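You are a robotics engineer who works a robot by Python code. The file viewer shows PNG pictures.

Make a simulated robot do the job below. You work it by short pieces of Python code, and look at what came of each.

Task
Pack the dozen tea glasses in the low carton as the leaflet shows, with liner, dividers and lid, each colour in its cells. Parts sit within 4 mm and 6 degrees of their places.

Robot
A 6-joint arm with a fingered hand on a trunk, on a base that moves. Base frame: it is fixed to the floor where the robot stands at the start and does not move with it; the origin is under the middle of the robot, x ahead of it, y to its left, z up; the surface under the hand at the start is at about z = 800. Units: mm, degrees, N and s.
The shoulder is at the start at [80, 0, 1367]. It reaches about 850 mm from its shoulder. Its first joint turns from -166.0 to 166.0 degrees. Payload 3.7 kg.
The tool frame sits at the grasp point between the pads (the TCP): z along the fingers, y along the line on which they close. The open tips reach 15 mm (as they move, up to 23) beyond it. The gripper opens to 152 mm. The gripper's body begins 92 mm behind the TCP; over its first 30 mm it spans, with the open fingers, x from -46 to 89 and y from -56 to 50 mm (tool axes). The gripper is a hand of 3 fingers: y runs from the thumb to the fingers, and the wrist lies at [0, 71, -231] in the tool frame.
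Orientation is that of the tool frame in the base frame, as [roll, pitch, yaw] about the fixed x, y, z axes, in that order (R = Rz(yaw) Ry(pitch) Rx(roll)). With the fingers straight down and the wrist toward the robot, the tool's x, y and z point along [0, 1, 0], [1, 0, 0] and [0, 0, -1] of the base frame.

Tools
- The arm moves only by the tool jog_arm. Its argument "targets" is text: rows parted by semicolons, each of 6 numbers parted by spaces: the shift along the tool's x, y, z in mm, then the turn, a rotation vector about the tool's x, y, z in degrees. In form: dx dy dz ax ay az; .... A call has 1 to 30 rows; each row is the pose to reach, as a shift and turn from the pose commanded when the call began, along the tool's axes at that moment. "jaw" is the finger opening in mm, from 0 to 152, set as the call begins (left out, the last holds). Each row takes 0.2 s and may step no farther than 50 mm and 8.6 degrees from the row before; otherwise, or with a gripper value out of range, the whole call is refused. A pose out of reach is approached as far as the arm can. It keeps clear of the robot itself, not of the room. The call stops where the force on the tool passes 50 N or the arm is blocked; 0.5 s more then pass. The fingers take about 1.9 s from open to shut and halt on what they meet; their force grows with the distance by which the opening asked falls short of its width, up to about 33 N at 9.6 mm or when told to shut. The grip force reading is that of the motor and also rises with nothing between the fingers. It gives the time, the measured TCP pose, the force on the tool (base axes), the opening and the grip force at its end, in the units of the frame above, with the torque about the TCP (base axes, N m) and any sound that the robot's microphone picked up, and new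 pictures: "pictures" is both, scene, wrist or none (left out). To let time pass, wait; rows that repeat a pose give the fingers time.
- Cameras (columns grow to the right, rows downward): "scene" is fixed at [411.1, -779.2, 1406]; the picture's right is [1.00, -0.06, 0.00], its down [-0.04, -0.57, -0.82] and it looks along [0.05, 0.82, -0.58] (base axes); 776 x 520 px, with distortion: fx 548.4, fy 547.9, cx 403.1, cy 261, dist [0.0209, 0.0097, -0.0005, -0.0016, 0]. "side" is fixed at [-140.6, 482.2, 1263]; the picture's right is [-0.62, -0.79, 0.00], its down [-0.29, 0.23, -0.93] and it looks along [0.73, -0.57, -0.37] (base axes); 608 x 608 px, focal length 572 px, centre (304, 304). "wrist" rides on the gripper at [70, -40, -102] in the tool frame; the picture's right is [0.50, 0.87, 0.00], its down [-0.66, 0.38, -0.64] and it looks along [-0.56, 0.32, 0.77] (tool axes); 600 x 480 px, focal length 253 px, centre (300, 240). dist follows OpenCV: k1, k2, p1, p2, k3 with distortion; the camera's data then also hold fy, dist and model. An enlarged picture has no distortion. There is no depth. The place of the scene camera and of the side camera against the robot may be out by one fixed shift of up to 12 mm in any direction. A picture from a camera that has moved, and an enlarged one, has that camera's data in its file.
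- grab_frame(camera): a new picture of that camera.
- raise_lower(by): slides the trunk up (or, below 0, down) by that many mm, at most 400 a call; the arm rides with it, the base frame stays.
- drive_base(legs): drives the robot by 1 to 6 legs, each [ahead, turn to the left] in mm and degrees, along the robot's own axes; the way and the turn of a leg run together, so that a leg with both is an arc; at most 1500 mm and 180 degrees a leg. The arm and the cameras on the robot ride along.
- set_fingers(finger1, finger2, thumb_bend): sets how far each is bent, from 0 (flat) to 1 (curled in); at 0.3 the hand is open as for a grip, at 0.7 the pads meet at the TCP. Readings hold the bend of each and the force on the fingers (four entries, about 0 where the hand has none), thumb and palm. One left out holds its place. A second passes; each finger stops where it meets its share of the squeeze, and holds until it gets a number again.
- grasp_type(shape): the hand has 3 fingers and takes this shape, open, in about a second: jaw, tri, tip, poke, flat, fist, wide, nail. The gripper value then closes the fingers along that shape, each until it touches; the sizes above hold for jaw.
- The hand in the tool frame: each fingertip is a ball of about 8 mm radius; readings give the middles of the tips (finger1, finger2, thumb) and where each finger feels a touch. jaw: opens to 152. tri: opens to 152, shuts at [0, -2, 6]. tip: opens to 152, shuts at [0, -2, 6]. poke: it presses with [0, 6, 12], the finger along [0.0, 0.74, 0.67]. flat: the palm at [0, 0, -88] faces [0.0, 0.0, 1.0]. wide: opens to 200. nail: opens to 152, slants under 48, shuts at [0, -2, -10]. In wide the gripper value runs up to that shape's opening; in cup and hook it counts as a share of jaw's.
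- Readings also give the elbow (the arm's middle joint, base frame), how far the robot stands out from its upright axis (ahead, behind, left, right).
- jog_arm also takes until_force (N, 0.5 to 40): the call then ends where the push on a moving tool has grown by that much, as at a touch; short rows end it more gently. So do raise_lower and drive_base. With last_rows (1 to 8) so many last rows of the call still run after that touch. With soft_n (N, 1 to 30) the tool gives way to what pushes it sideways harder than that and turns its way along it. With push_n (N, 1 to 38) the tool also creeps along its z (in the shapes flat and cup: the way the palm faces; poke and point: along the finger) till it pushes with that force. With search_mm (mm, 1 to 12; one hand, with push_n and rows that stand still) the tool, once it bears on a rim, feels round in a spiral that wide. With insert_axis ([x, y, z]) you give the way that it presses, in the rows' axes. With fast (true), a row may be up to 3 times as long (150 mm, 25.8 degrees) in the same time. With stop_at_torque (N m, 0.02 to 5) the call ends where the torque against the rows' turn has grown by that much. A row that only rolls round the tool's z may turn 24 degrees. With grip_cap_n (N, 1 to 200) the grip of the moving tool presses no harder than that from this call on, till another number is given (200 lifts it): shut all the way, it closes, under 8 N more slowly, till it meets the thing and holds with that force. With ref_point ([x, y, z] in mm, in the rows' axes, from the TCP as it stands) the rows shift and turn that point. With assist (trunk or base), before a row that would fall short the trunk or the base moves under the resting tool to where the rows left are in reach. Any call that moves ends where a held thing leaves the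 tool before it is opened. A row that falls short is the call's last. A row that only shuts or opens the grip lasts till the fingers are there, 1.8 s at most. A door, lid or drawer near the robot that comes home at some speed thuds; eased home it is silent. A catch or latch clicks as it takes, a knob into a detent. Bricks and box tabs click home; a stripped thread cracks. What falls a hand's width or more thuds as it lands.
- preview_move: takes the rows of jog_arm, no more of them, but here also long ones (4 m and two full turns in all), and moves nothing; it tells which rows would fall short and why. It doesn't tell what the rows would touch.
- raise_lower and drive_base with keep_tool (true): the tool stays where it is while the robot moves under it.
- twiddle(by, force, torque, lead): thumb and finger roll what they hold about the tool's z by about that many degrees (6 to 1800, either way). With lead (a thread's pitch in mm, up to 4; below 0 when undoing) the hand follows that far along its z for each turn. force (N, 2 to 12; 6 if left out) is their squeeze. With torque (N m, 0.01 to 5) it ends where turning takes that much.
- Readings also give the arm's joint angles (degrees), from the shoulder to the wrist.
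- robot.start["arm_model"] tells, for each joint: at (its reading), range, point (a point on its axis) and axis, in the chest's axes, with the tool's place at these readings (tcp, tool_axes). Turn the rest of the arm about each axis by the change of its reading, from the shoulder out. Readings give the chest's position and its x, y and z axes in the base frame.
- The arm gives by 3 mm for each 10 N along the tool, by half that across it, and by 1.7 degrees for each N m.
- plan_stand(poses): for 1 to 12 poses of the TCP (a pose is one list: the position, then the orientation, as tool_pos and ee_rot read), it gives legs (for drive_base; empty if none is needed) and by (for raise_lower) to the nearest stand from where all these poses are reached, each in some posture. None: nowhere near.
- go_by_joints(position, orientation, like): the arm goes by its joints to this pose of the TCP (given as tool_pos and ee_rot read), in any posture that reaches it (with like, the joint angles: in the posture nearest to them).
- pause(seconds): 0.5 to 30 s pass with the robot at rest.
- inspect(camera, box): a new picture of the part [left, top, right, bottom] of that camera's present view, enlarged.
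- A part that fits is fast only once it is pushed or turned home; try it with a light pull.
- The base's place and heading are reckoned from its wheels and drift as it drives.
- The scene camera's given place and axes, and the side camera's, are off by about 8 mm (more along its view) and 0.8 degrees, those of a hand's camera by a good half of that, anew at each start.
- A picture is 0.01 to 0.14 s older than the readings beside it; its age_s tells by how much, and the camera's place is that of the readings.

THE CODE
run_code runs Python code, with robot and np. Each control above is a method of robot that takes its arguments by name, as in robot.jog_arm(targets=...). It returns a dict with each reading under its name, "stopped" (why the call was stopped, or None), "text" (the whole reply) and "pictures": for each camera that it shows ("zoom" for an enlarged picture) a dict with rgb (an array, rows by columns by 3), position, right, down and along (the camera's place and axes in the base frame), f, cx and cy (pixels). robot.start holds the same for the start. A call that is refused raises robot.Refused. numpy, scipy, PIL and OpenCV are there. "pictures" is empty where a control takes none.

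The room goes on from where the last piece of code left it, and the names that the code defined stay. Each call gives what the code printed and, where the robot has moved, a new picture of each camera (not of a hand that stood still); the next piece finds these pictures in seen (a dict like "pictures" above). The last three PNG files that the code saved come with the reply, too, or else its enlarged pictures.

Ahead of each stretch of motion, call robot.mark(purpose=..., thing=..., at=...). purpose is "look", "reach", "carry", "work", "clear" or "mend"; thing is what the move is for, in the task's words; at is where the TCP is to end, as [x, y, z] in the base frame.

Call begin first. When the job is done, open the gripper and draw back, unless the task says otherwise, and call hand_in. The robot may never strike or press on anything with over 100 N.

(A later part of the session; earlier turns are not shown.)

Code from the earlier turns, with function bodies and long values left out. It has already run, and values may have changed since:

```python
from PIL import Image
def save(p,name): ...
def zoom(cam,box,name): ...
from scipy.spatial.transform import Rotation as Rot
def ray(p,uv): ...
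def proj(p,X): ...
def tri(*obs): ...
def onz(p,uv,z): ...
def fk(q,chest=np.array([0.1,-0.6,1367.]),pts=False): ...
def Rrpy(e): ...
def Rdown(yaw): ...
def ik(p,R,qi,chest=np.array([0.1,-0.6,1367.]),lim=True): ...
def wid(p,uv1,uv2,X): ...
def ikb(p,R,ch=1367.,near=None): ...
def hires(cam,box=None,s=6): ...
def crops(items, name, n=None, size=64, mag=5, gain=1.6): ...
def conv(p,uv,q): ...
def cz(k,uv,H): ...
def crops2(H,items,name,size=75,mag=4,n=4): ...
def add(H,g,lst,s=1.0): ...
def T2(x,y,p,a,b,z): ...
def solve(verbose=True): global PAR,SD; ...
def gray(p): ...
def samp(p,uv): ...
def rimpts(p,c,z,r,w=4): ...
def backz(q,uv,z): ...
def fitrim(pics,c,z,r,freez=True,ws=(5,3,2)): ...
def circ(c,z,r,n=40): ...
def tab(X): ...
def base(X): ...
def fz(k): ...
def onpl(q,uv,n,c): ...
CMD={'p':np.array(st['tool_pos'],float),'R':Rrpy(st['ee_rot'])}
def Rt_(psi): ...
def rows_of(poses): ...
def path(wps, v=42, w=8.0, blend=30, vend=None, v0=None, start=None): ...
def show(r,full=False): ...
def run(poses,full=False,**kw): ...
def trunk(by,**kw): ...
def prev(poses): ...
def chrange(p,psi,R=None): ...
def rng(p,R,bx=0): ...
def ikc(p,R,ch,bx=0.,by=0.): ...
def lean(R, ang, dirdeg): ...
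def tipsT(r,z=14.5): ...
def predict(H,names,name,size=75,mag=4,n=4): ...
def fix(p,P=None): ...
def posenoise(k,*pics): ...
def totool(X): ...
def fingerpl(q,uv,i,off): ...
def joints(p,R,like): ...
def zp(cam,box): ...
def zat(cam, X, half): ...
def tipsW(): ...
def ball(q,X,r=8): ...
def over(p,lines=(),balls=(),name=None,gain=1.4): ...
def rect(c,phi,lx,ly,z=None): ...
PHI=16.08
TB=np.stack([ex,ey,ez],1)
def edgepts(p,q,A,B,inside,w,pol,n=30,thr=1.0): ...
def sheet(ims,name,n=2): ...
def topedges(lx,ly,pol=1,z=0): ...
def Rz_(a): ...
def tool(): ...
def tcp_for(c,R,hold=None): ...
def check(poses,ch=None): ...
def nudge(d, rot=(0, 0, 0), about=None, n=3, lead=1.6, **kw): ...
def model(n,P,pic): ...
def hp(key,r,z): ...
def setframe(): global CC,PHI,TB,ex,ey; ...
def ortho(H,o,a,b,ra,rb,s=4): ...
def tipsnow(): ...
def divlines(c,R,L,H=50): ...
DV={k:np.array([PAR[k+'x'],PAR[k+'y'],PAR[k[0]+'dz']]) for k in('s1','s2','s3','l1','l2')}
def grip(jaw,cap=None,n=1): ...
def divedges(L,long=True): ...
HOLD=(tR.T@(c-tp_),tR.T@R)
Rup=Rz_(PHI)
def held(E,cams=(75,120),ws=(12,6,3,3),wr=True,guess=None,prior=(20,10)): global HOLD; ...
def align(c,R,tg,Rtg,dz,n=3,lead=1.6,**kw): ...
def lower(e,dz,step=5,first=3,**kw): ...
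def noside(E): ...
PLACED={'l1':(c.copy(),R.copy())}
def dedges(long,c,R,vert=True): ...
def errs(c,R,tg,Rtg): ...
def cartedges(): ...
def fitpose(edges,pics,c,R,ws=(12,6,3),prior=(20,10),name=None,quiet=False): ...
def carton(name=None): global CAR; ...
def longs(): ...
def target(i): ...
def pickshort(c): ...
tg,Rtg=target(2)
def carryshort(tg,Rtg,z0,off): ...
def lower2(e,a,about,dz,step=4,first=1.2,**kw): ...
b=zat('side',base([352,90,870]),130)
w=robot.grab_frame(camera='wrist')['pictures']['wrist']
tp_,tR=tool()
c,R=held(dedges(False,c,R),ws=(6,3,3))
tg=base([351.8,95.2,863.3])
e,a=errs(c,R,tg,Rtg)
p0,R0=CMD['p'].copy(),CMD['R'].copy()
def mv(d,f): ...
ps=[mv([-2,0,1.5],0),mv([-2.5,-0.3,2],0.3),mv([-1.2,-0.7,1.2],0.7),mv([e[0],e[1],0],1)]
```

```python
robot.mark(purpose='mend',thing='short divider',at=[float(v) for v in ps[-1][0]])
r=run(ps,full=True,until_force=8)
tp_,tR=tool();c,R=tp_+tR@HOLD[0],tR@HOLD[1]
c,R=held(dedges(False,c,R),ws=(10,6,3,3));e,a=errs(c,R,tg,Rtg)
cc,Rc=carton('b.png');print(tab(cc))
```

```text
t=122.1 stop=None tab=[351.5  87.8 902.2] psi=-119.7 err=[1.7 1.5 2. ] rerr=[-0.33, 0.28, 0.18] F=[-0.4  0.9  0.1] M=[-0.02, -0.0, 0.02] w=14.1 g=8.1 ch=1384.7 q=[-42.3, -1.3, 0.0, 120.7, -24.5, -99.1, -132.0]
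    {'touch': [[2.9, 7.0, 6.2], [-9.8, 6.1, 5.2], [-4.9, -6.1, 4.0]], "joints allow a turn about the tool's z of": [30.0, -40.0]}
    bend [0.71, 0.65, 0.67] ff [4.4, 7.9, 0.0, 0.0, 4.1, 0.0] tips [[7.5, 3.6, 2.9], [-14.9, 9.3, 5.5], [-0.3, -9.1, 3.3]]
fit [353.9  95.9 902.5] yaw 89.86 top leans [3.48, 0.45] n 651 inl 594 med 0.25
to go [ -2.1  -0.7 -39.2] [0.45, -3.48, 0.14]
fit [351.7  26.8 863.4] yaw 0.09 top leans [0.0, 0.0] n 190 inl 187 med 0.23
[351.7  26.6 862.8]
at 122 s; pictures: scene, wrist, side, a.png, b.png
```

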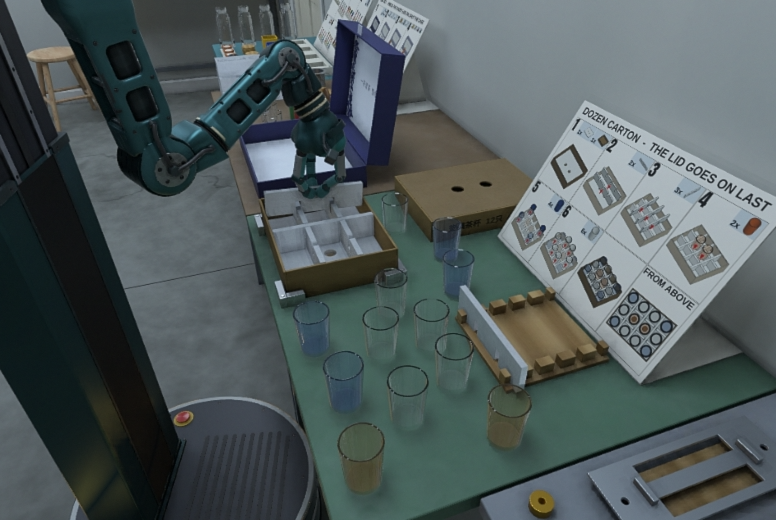

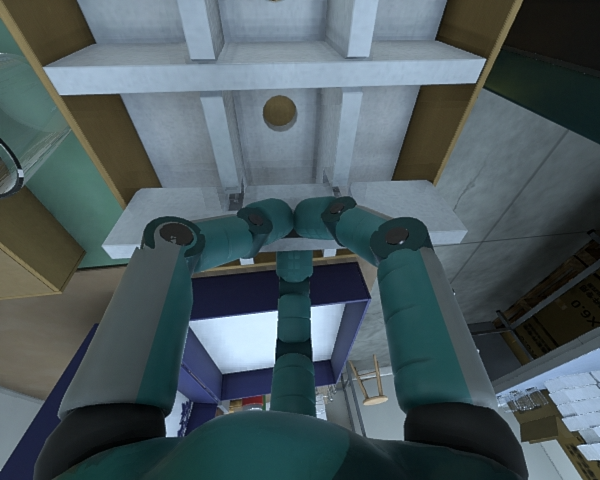

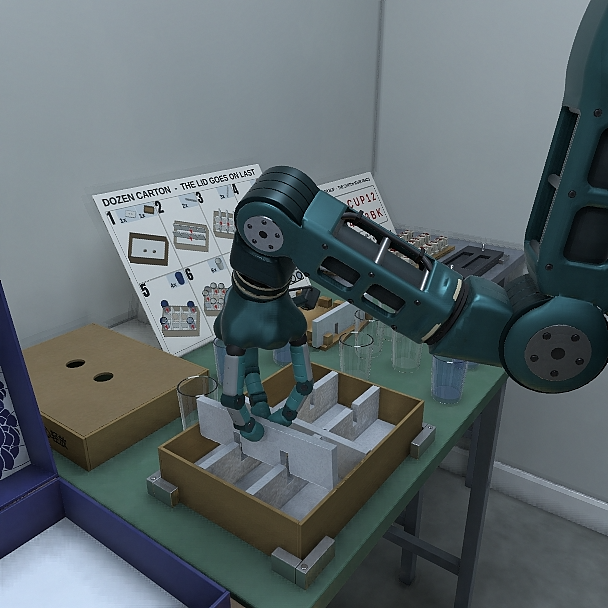

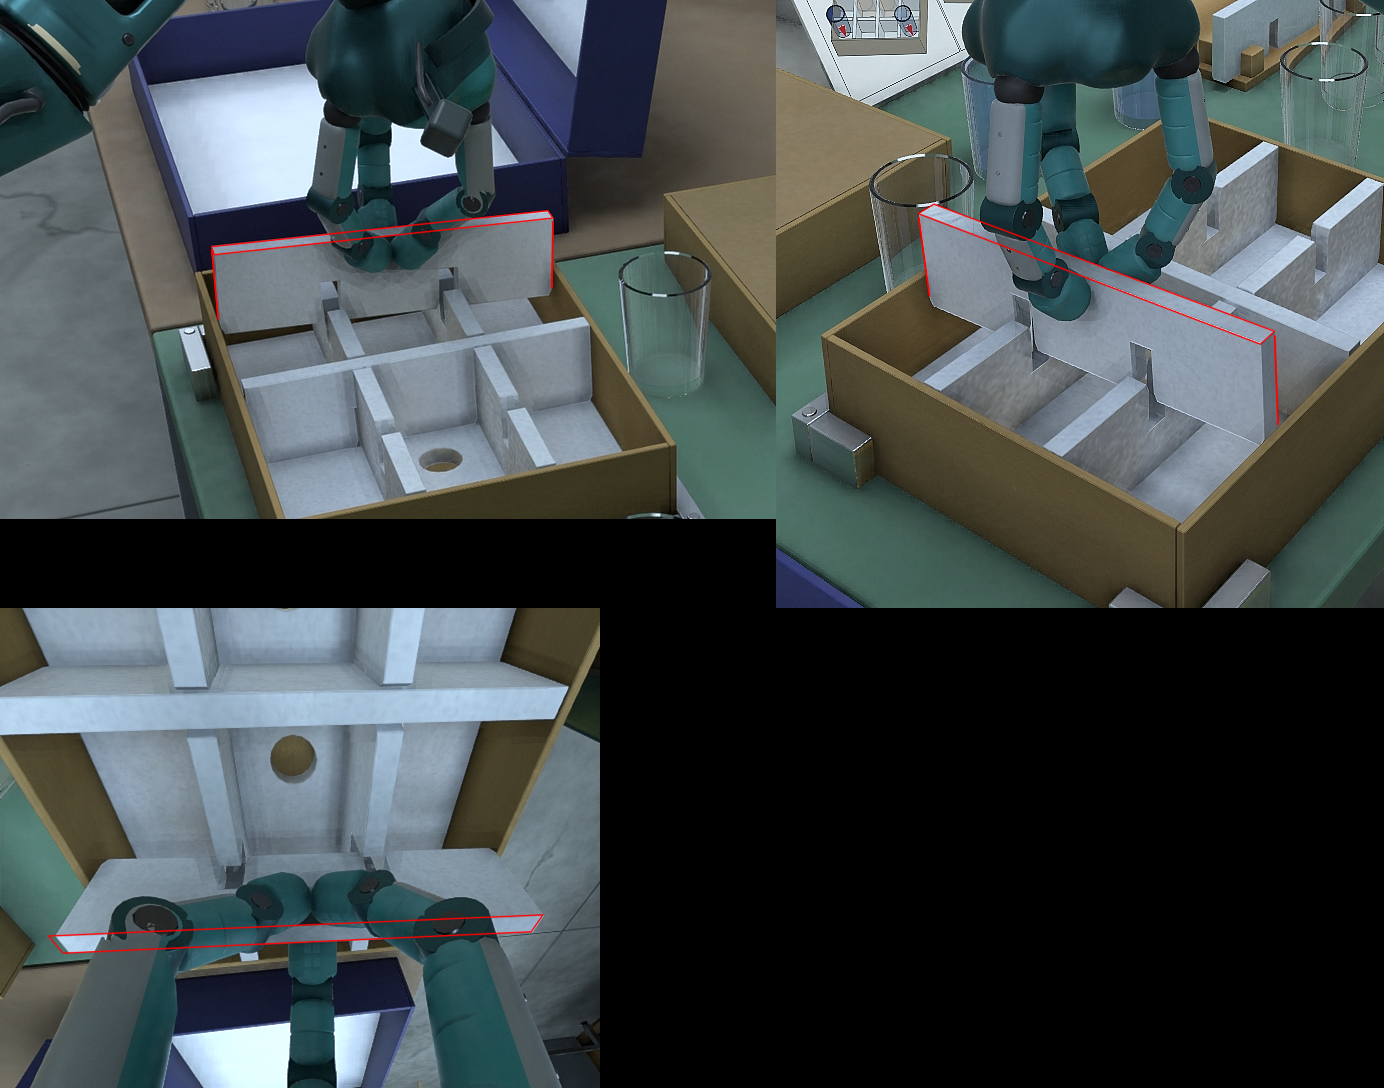

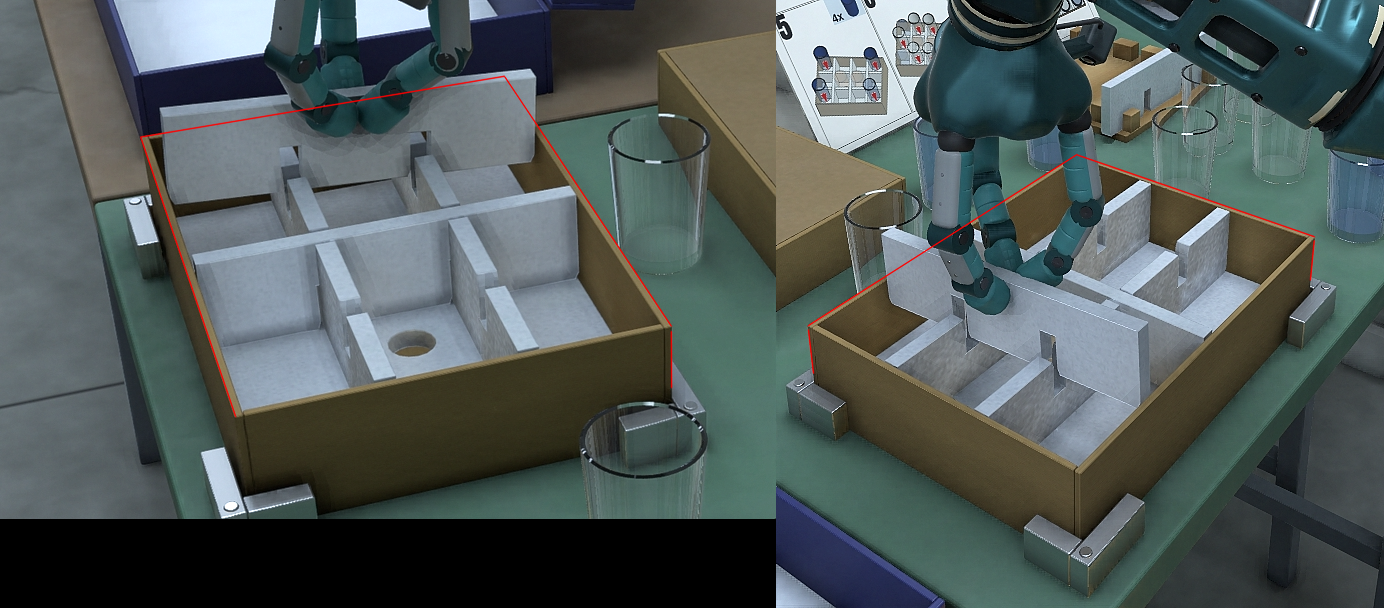

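```python
tg=base([351.8,95.4,863.3])
robot.mark(purpose='carry',thing='short divider',at=[float(v) for v in tcp_for(tg,Rtg)[0]])
r=align(c,R,tg,Rtg,-8,n=3,lead=1.3,full=True,until_force=4)
tp_,tR=tool();c,R=tp_+tR@HOLD[0],tR@HOLD[1]
c,R=held(dedges(False,c,R),ws=(10,6,3,3));e,a=errs(c,R,tg,Rtg)
```

```text
t=123.1 stop=None tab=[350.5  85.4 892.9] psi=-119.7 err=[ 2.7 -0.5  1.1] rerr=[-0.23, 0.11, -0.1] F=[ 0.6 -0.8 -0.2] M=[0.05, 0.03, -0.04] w=14.1 g=7.7 ch=1384.7 q=[-43.3, -4.7, 0.0, 121.6, -25.7, -93.9, -129.2]
    {'touch': [[1.7, 7.3, 5.8], [-9.9, 6.4, 4.9], [-5.5, -6.0, 4.2]], "joints allow a turn about the tool's z of": [30.0, -40.0]}
    bend [0.71, 0.65, 0.67] ff [4.5, 7.9, 0.1, 0.0, 4.1, 0.1] tips [[7.5, 3.6, 2.9], [-14.9, 9.3, 5.5], [-0.3, -9.1, 3.3]]
fit [352.   94.4 893.1] yaw 89.78 top leans [-0.02, -0.15] n 663 inl 619 med 0.25
to go [ -0.2   1.  -29.8] [-0.15, 0.02, 0.2]
at 123 s; pictures: scene, wrist, side, a.png
```

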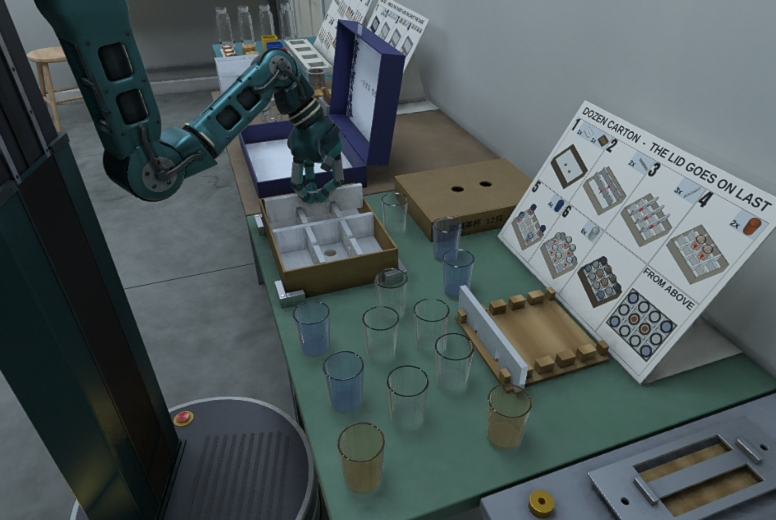

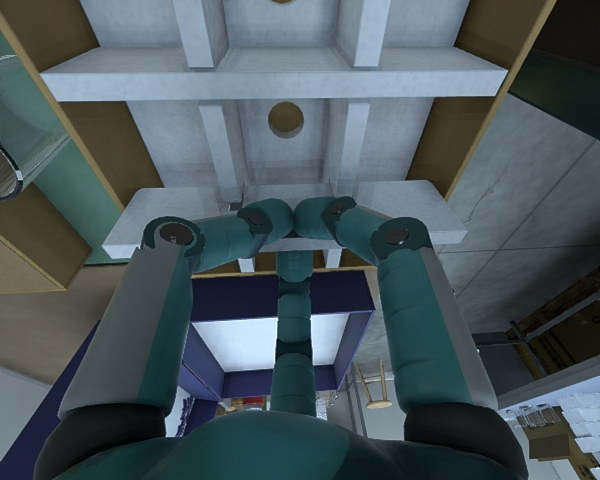

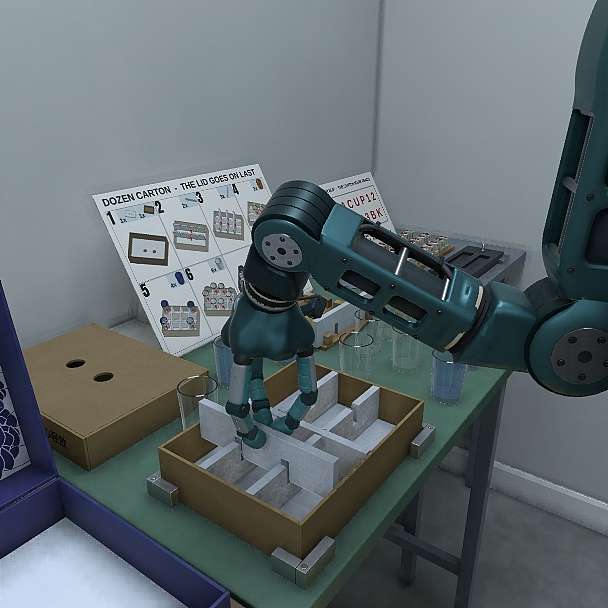

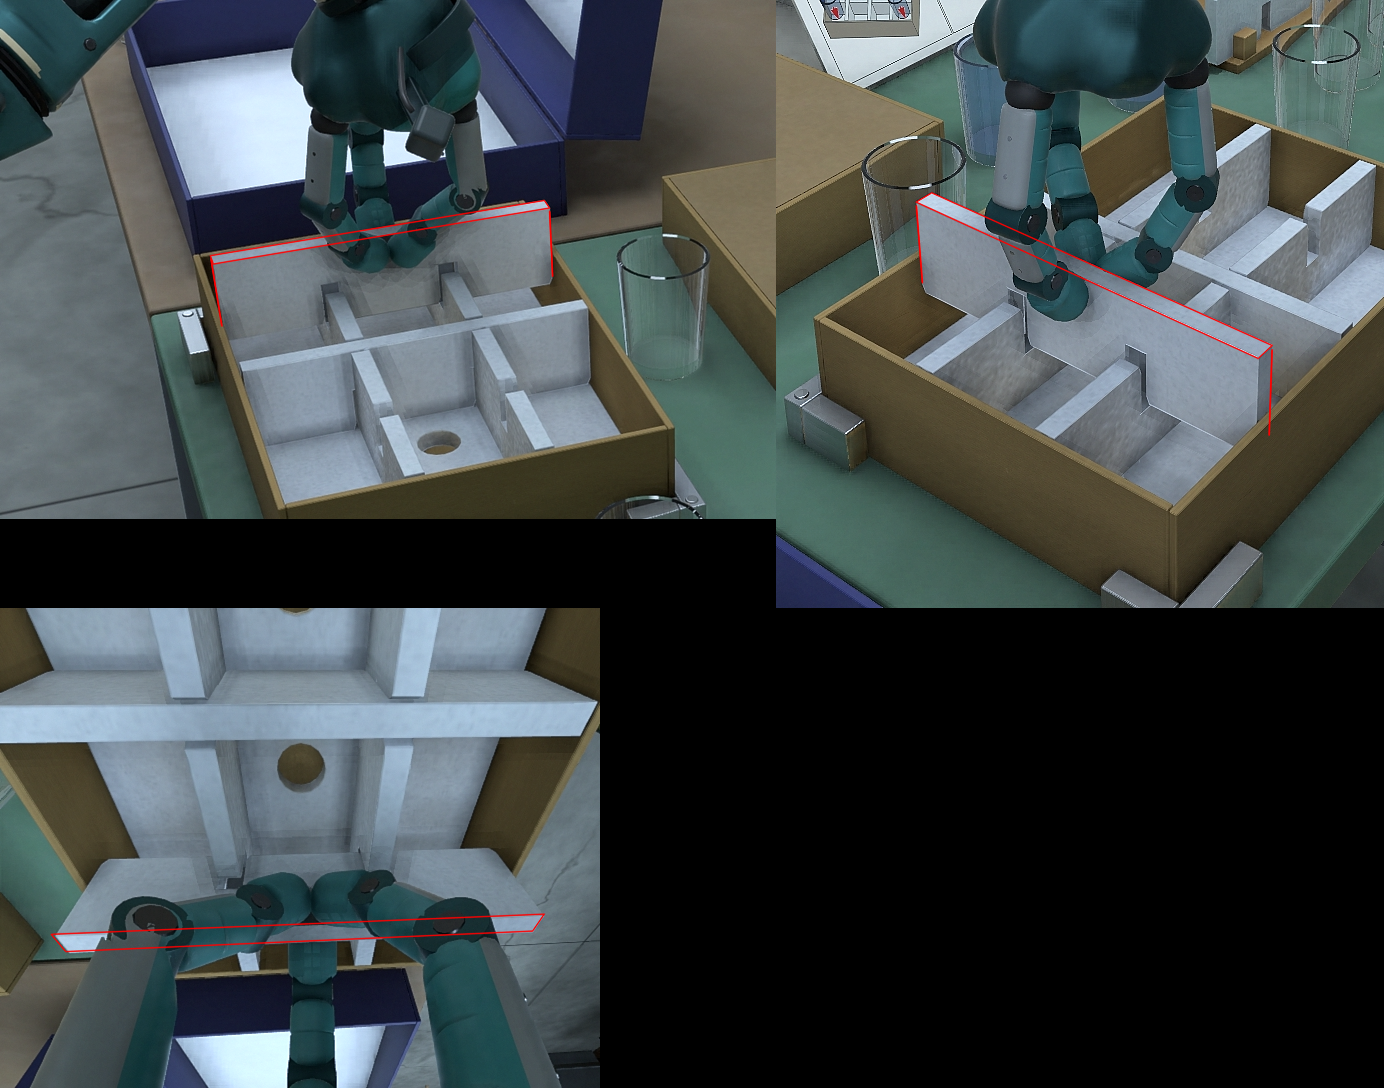

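```python
r=lower2([-0.2,0.5],[0,0,0.1],c,26.0,step=4,first=1.5,full=True,until_force=3)
tp_,tR=tool();c,R=tp_+tR@HOLD[0],tR@HOLD[1]
c,R=held(dedges(False,c,R,vert=False),ws=(10,6,3,3));e,a=errs(c,R,tg,Rtg)
```

```text
t=125.2 stop=None tab=[350.4  85.8 865.3] psi=-119.7 err=[ 2.7 -0.6 -0.5] rerr=[-0.18, 0.2, -0.2] F=[0.5 0.5 0.5] M=[-0.01, -0.01, -0.01] w=14.1 g=7.7 ch=1384.7 q=[-43.5, -6.1, 0.0, 117.0, -25.7, -88.7, -126.5]
    {'touch': [[2.4, 7.3, 6.1], [-9.4, 6.1, 5.2], [-5.4, -6.3, 4.4]], "joints allow a turn about the tool's z of": [40.0, -40.0]}
    bend [0.71, 0.65, 0.67] ff [4.6, 7.9, 0.1, 0.0, 3.9, 0.0] tips [[7.5, 3.6, 2.9], [-14.9, 9.3, 5.5], [-0.3, -9.1, 3.3]]
fit [351.1  95.1 867.3] yaw 89.74 top leans [0.21, 0.09] n 390 inl 354 med 0.25
to go [ 0.7  0.3 -4. ] [0.09, -0.21, 0.24]
at 125 s; pictures: scene, wrist, side, a.png
```

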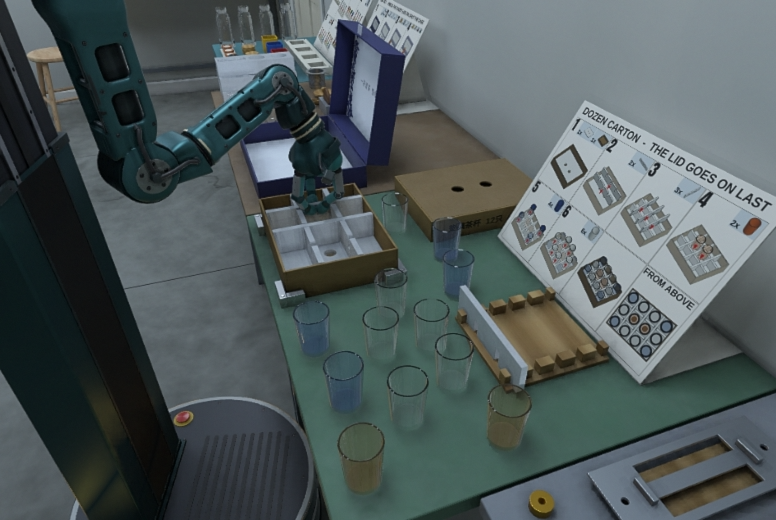

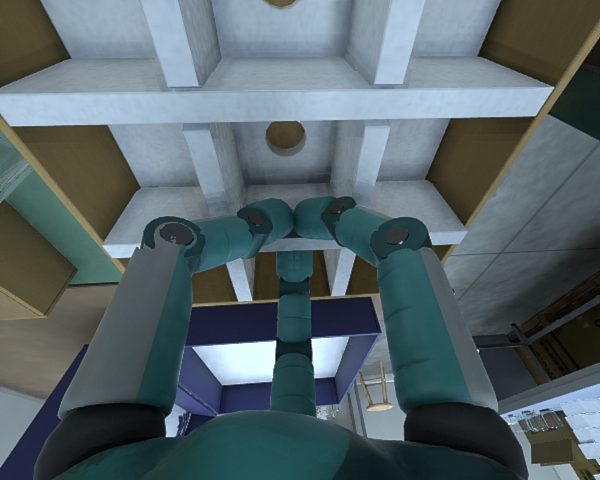

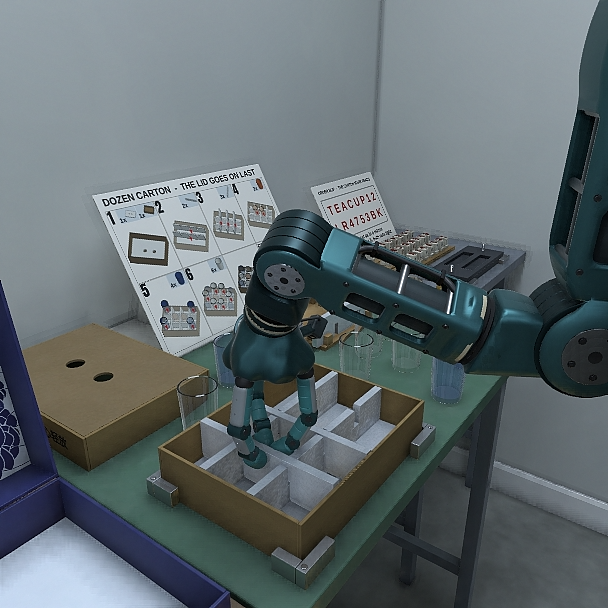

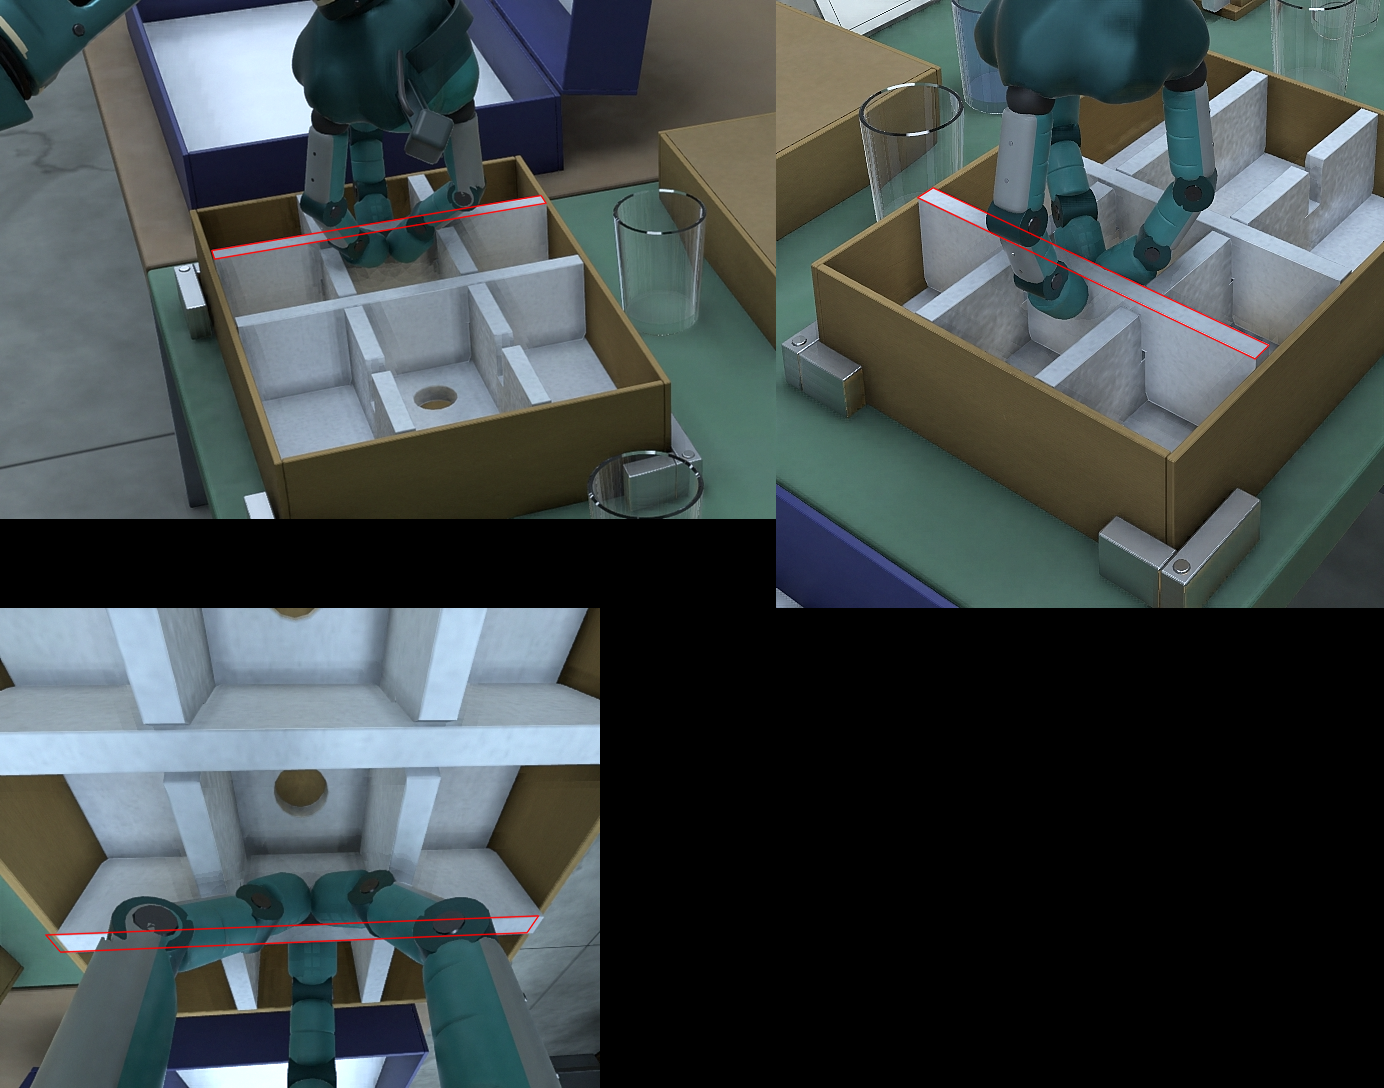

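```python
robot.mark(purpose='clear',thing='short divider',at=[float(v) for v in CMD['p']+[0,0,40]])
r=show(robot.set_fingers(finger1=0.675,thumb_bend=0.65,finger2=0.59),True)
pics=[zat('scene',tg-[0,0,20],70),zat('side',tg-[0,0,20],120),zp('wrist',[60,0,510,360])]
c2,R2=fitpose(dedges(False,tg,Rtg,vert=False),pics,tg+[0,0,1],Rtg,ws=(10,6,3,3),name='a.png')
```

```text
t=126.5 stop=None tab=[350.4  85.8 865.4] psi=-119.7 err=[ 2.7 -0.6 -0.4] rerr=[-0.23, 0.11, -0.2] F=[-0.3  0.7 -0.1] M=[0.01, 0.03, 0.0] w=10.8 g=0.1 ch=1384.7 q=[-43.5, -6.1, 0.0, 117.0, -25.7, -88.7, -126.5]
    {'mean force': [0.03, 0.0, 0.02]}
    bend [0.69, 0.6, 0.65] ff [0.1, 0.0, 0.0, 0.1, 0.0, 0.0] tips [[11.1, 5.5, 3.1], [-22.5, 13.2, 6.7], [0.6, -16.4, 5.9]]
fit [351.1  95.8 863.3] yaw 90.1 top leans [0.0, 0.67] n 427 inl 399 med 0.24
at 126 s; pictures: scene, wrist, side, a.png
```

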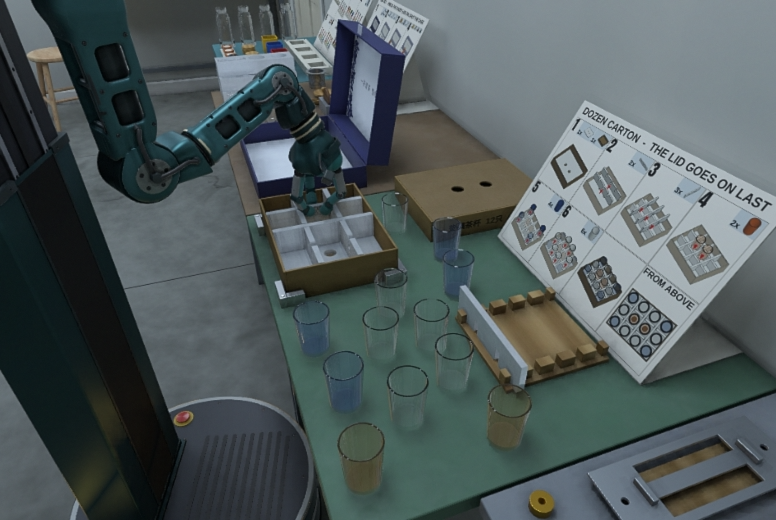

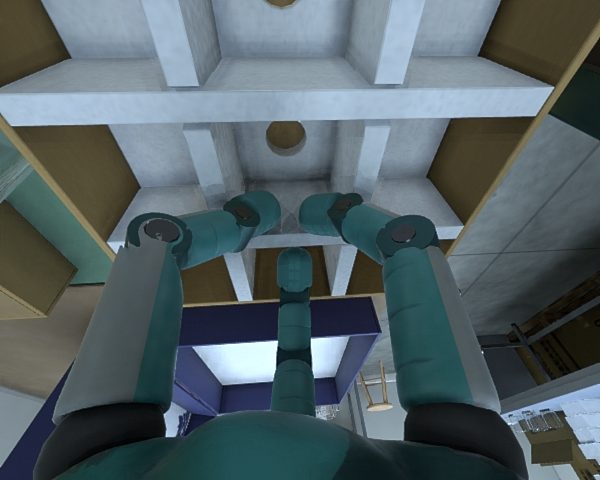

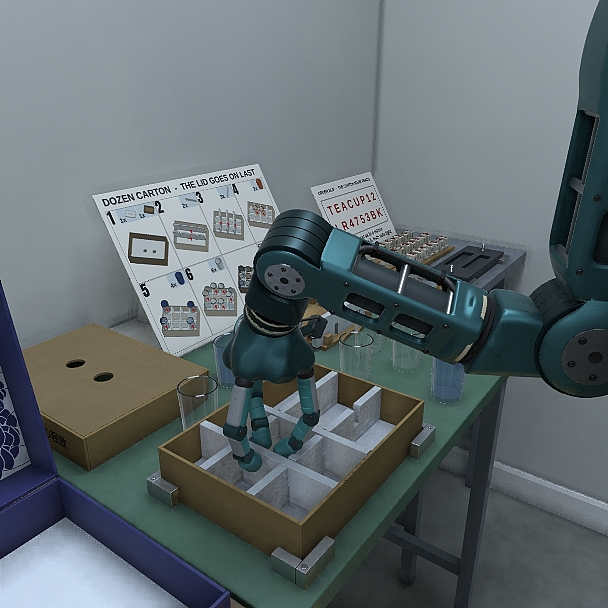

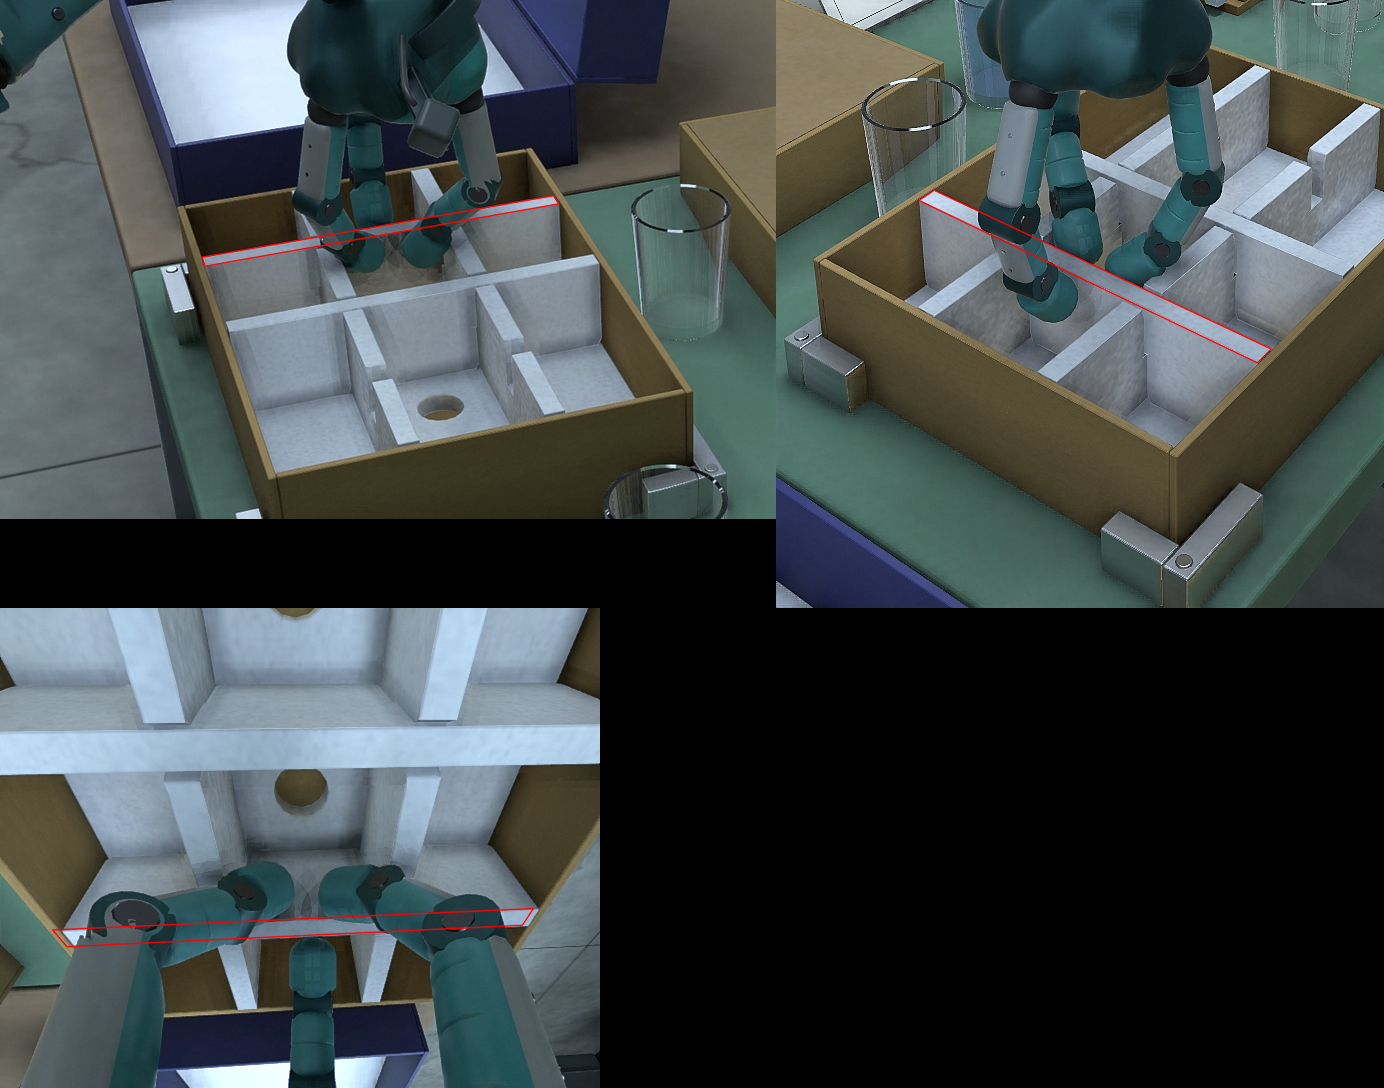

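```python
PLACED['s2']=(c2,R2)
print(PLACED.keys(),{k:(tab(v) if np.ndim(v)==1 else v) for k,v in DV.items()})
d1=DV['s1']
Rr=Rz_(PHI)
c1_,R1_=fitpose(dedges(False,d1,Rr),[zat('scene',d1-[0,0,20],65),zat('side',d1-[0,0,20],50)],d1,Rr,ws=(8,5,3),prior=(5,5,0,0,2,3),name='a.png')
for p,psi in [((510.9,-332.8,859),-210),((510.9,-332.8,881),-210),((510.9,-332.8,941),-210),((470,-170,942),-168),((350,-49,920),-120),((350,-49,865),-120)]:
    print(p,psi,rng(p,Rt_(psi)))
print(np.round(TB.T@Rtg,2),np.round(TB.T@Rup,2),HOLD)
```

```text
dict_keys(['l1', 'l2', 's3', 's2']) {'s1': array([ 515.5, -332.8,  857.3]), 's2': array([ 551.4, -332.8,  857.3]), 's3': array([ 587.2, -332.4,  857.3]), 'l1': array([ 623. , -332.9,  857.2]), 'l2': array([ 659. , -333. ,  857.2])}
fit [ 515.3 -332.8  857.3] yaw 0.02 top leans [-0.24, -0.0] n 427 inl 333 med 0.19
(510.9, -332.8, 859) -210 (1189, 1374, -80)
(510.9, -332.8, 881) -210 (1209, 1399, -79)
(510.9, -332.8, 941) -210 (1269, 1459, -79)
(470, -170, 942) -168 (1294, 1479, -115)
(350, -49, 920) -120 (1309, 1479, -145)
(350, -49, 865) -120 (1254, 1479, -139)
[[ 0. -1.  0.]
 [ 1.  0.  0.]
 [ 0.  0.  1.]] [[ 1.  0.  0.]
 [-0.  1.  0.]
 [ 0.  0.  1.]] (array([-8.6,  4.1, -1. ]), array([[-0.9,  0.5, -0.1],
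       [ 0.5,  0.9,  0.1],
       [ 0.1,  0.1, -1. ]]))
at 126 s; pictures: a.png
```

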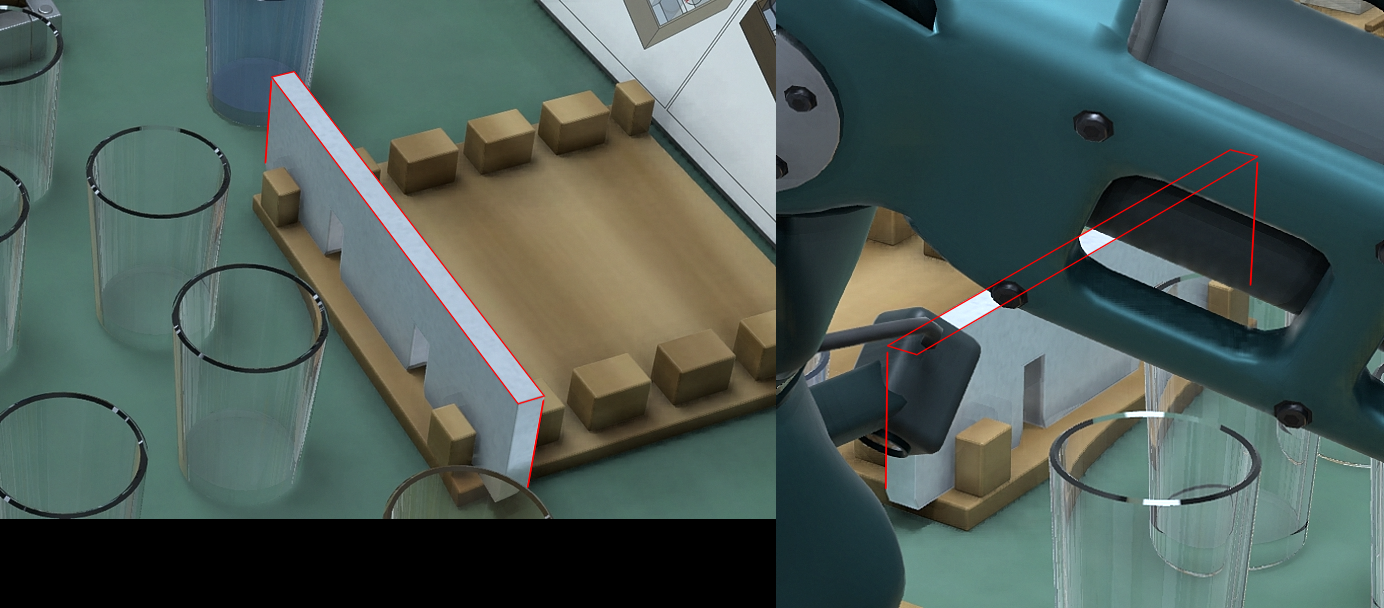

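```python
d1=c1_;DV['s1']=d1
hov=d1+base([-4.6,0,0])+[0,0,24]
robot.mark(purpose='reach',thing='short divider',at=[float(v) for v in d1+base([-4.6,0,1.8])])
p0=CMD['p'].copy()
ps=path([(p0+[0,0,30],CMD['R']),(base([400,-30,925]),Rt_(-142)),(base([495,-280,925]),Rt_(-200)),(hov+[0,0,30],Rt_(-210))],v=45,w=7.8,blend=25,vend=10,v0=8)
ok=check(ps);print([tab(p).tolist() for p,_ in ps[:4]])
if ok:
    r=run(ps[:2]);r=run(ps[2:],jaw=30);r=trunk(-30)
    print(tab(tipsW()))
    pics=[zat('scene',d1,65),zat('side',d1,60),zp('wrist',[60,0,510,360])]
    c1_,R1_=fitpose(dedges(False,d1,Rr),pics,d1,Rr,ws=(8,5,3),prior=(5,5,0,0,2,3))
    sheet([over(p,[],tipsW()) for p in pics],'a.png')
```

```text
rows 15 bad [] jump [] [[120, -92, -128, 1042], [123, -97, -130, 1042], [120, -99, -131, 1045], [113, -100, -127, 1052], [102, -100, -121, 1066], [86, -100, -111, 1091], [65, -98, -99, 1132], [46, -92, -89, 1171]] [46, -92, -89, 1171]
[[347.6836305197978, 86.24922802612278, 882.2529645959706], [355.21151840956446, 69.52193665351105, 899.8062036807953], [371.50687388563864, 33.312954391816874, 909.1358867357965], [387.93516025917404, -3.191406053880483, 918.2826611093946]]
t=127.4 stop=None tab=[358.5  68.9 900.1] psi=-122.7 err=[ 3.3 -0.7  0.3] rerr=[0.12, 0.06, -0.01] F=[-0.9  0.2 -0.1] M=[0.01, -0.03, -0.01] w=12.6 g=0.0 ch=1384.7 q=[-40.4, -4.2, 0.0, 122.7, -26.6, -95.3, -130.0]
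    {"joints allow a turn about the tool's z of": [30.0, -40.0]}
t=130.3 stop=None tab=[ 516.1 -332.6  914.2] psi=150.1 err=[5.4 0.2 2.9] rerr=[-0.09, 0.05, 0.06] F=[0.7 0.1 0.1] M=[0.02, -0.04, 0.0] w=29.9 g=0.0 ch=1384.7 q=[11.5, 46.9, 0.0, 43.6, -40.1, -91.9, -88.6]
    {"joints allow a turn about the tool's z of": [10.0, -70.0]}
t=131.3 stop=None tab=[ 514.8 -331.8  885.7] psi=150.2 err=[4.2 1.  4.4] rerr=[-0.14, -0.04, 0.16] F=[ 0.1 -1.   0.2] M=[-0.04, -0.03, -0.02] w=29.9 g=0.0 ch=1355.2 q=[11.5, 46.8, 0.0, 44.0, -40.1, -91.9, -88.7]
[[ 502.8 -312.3  879.3]
 [ 539.  -331.7  879.7]
 [ 503.1 -352.7  879.3]]
fit [ 515.2 -332.6  857.3] yaw 0.07 top leans [-0.51, -0.0] n 636 inl 592 med 0.44
at 131 s; pictures: scene, wrist, side, a.png
```

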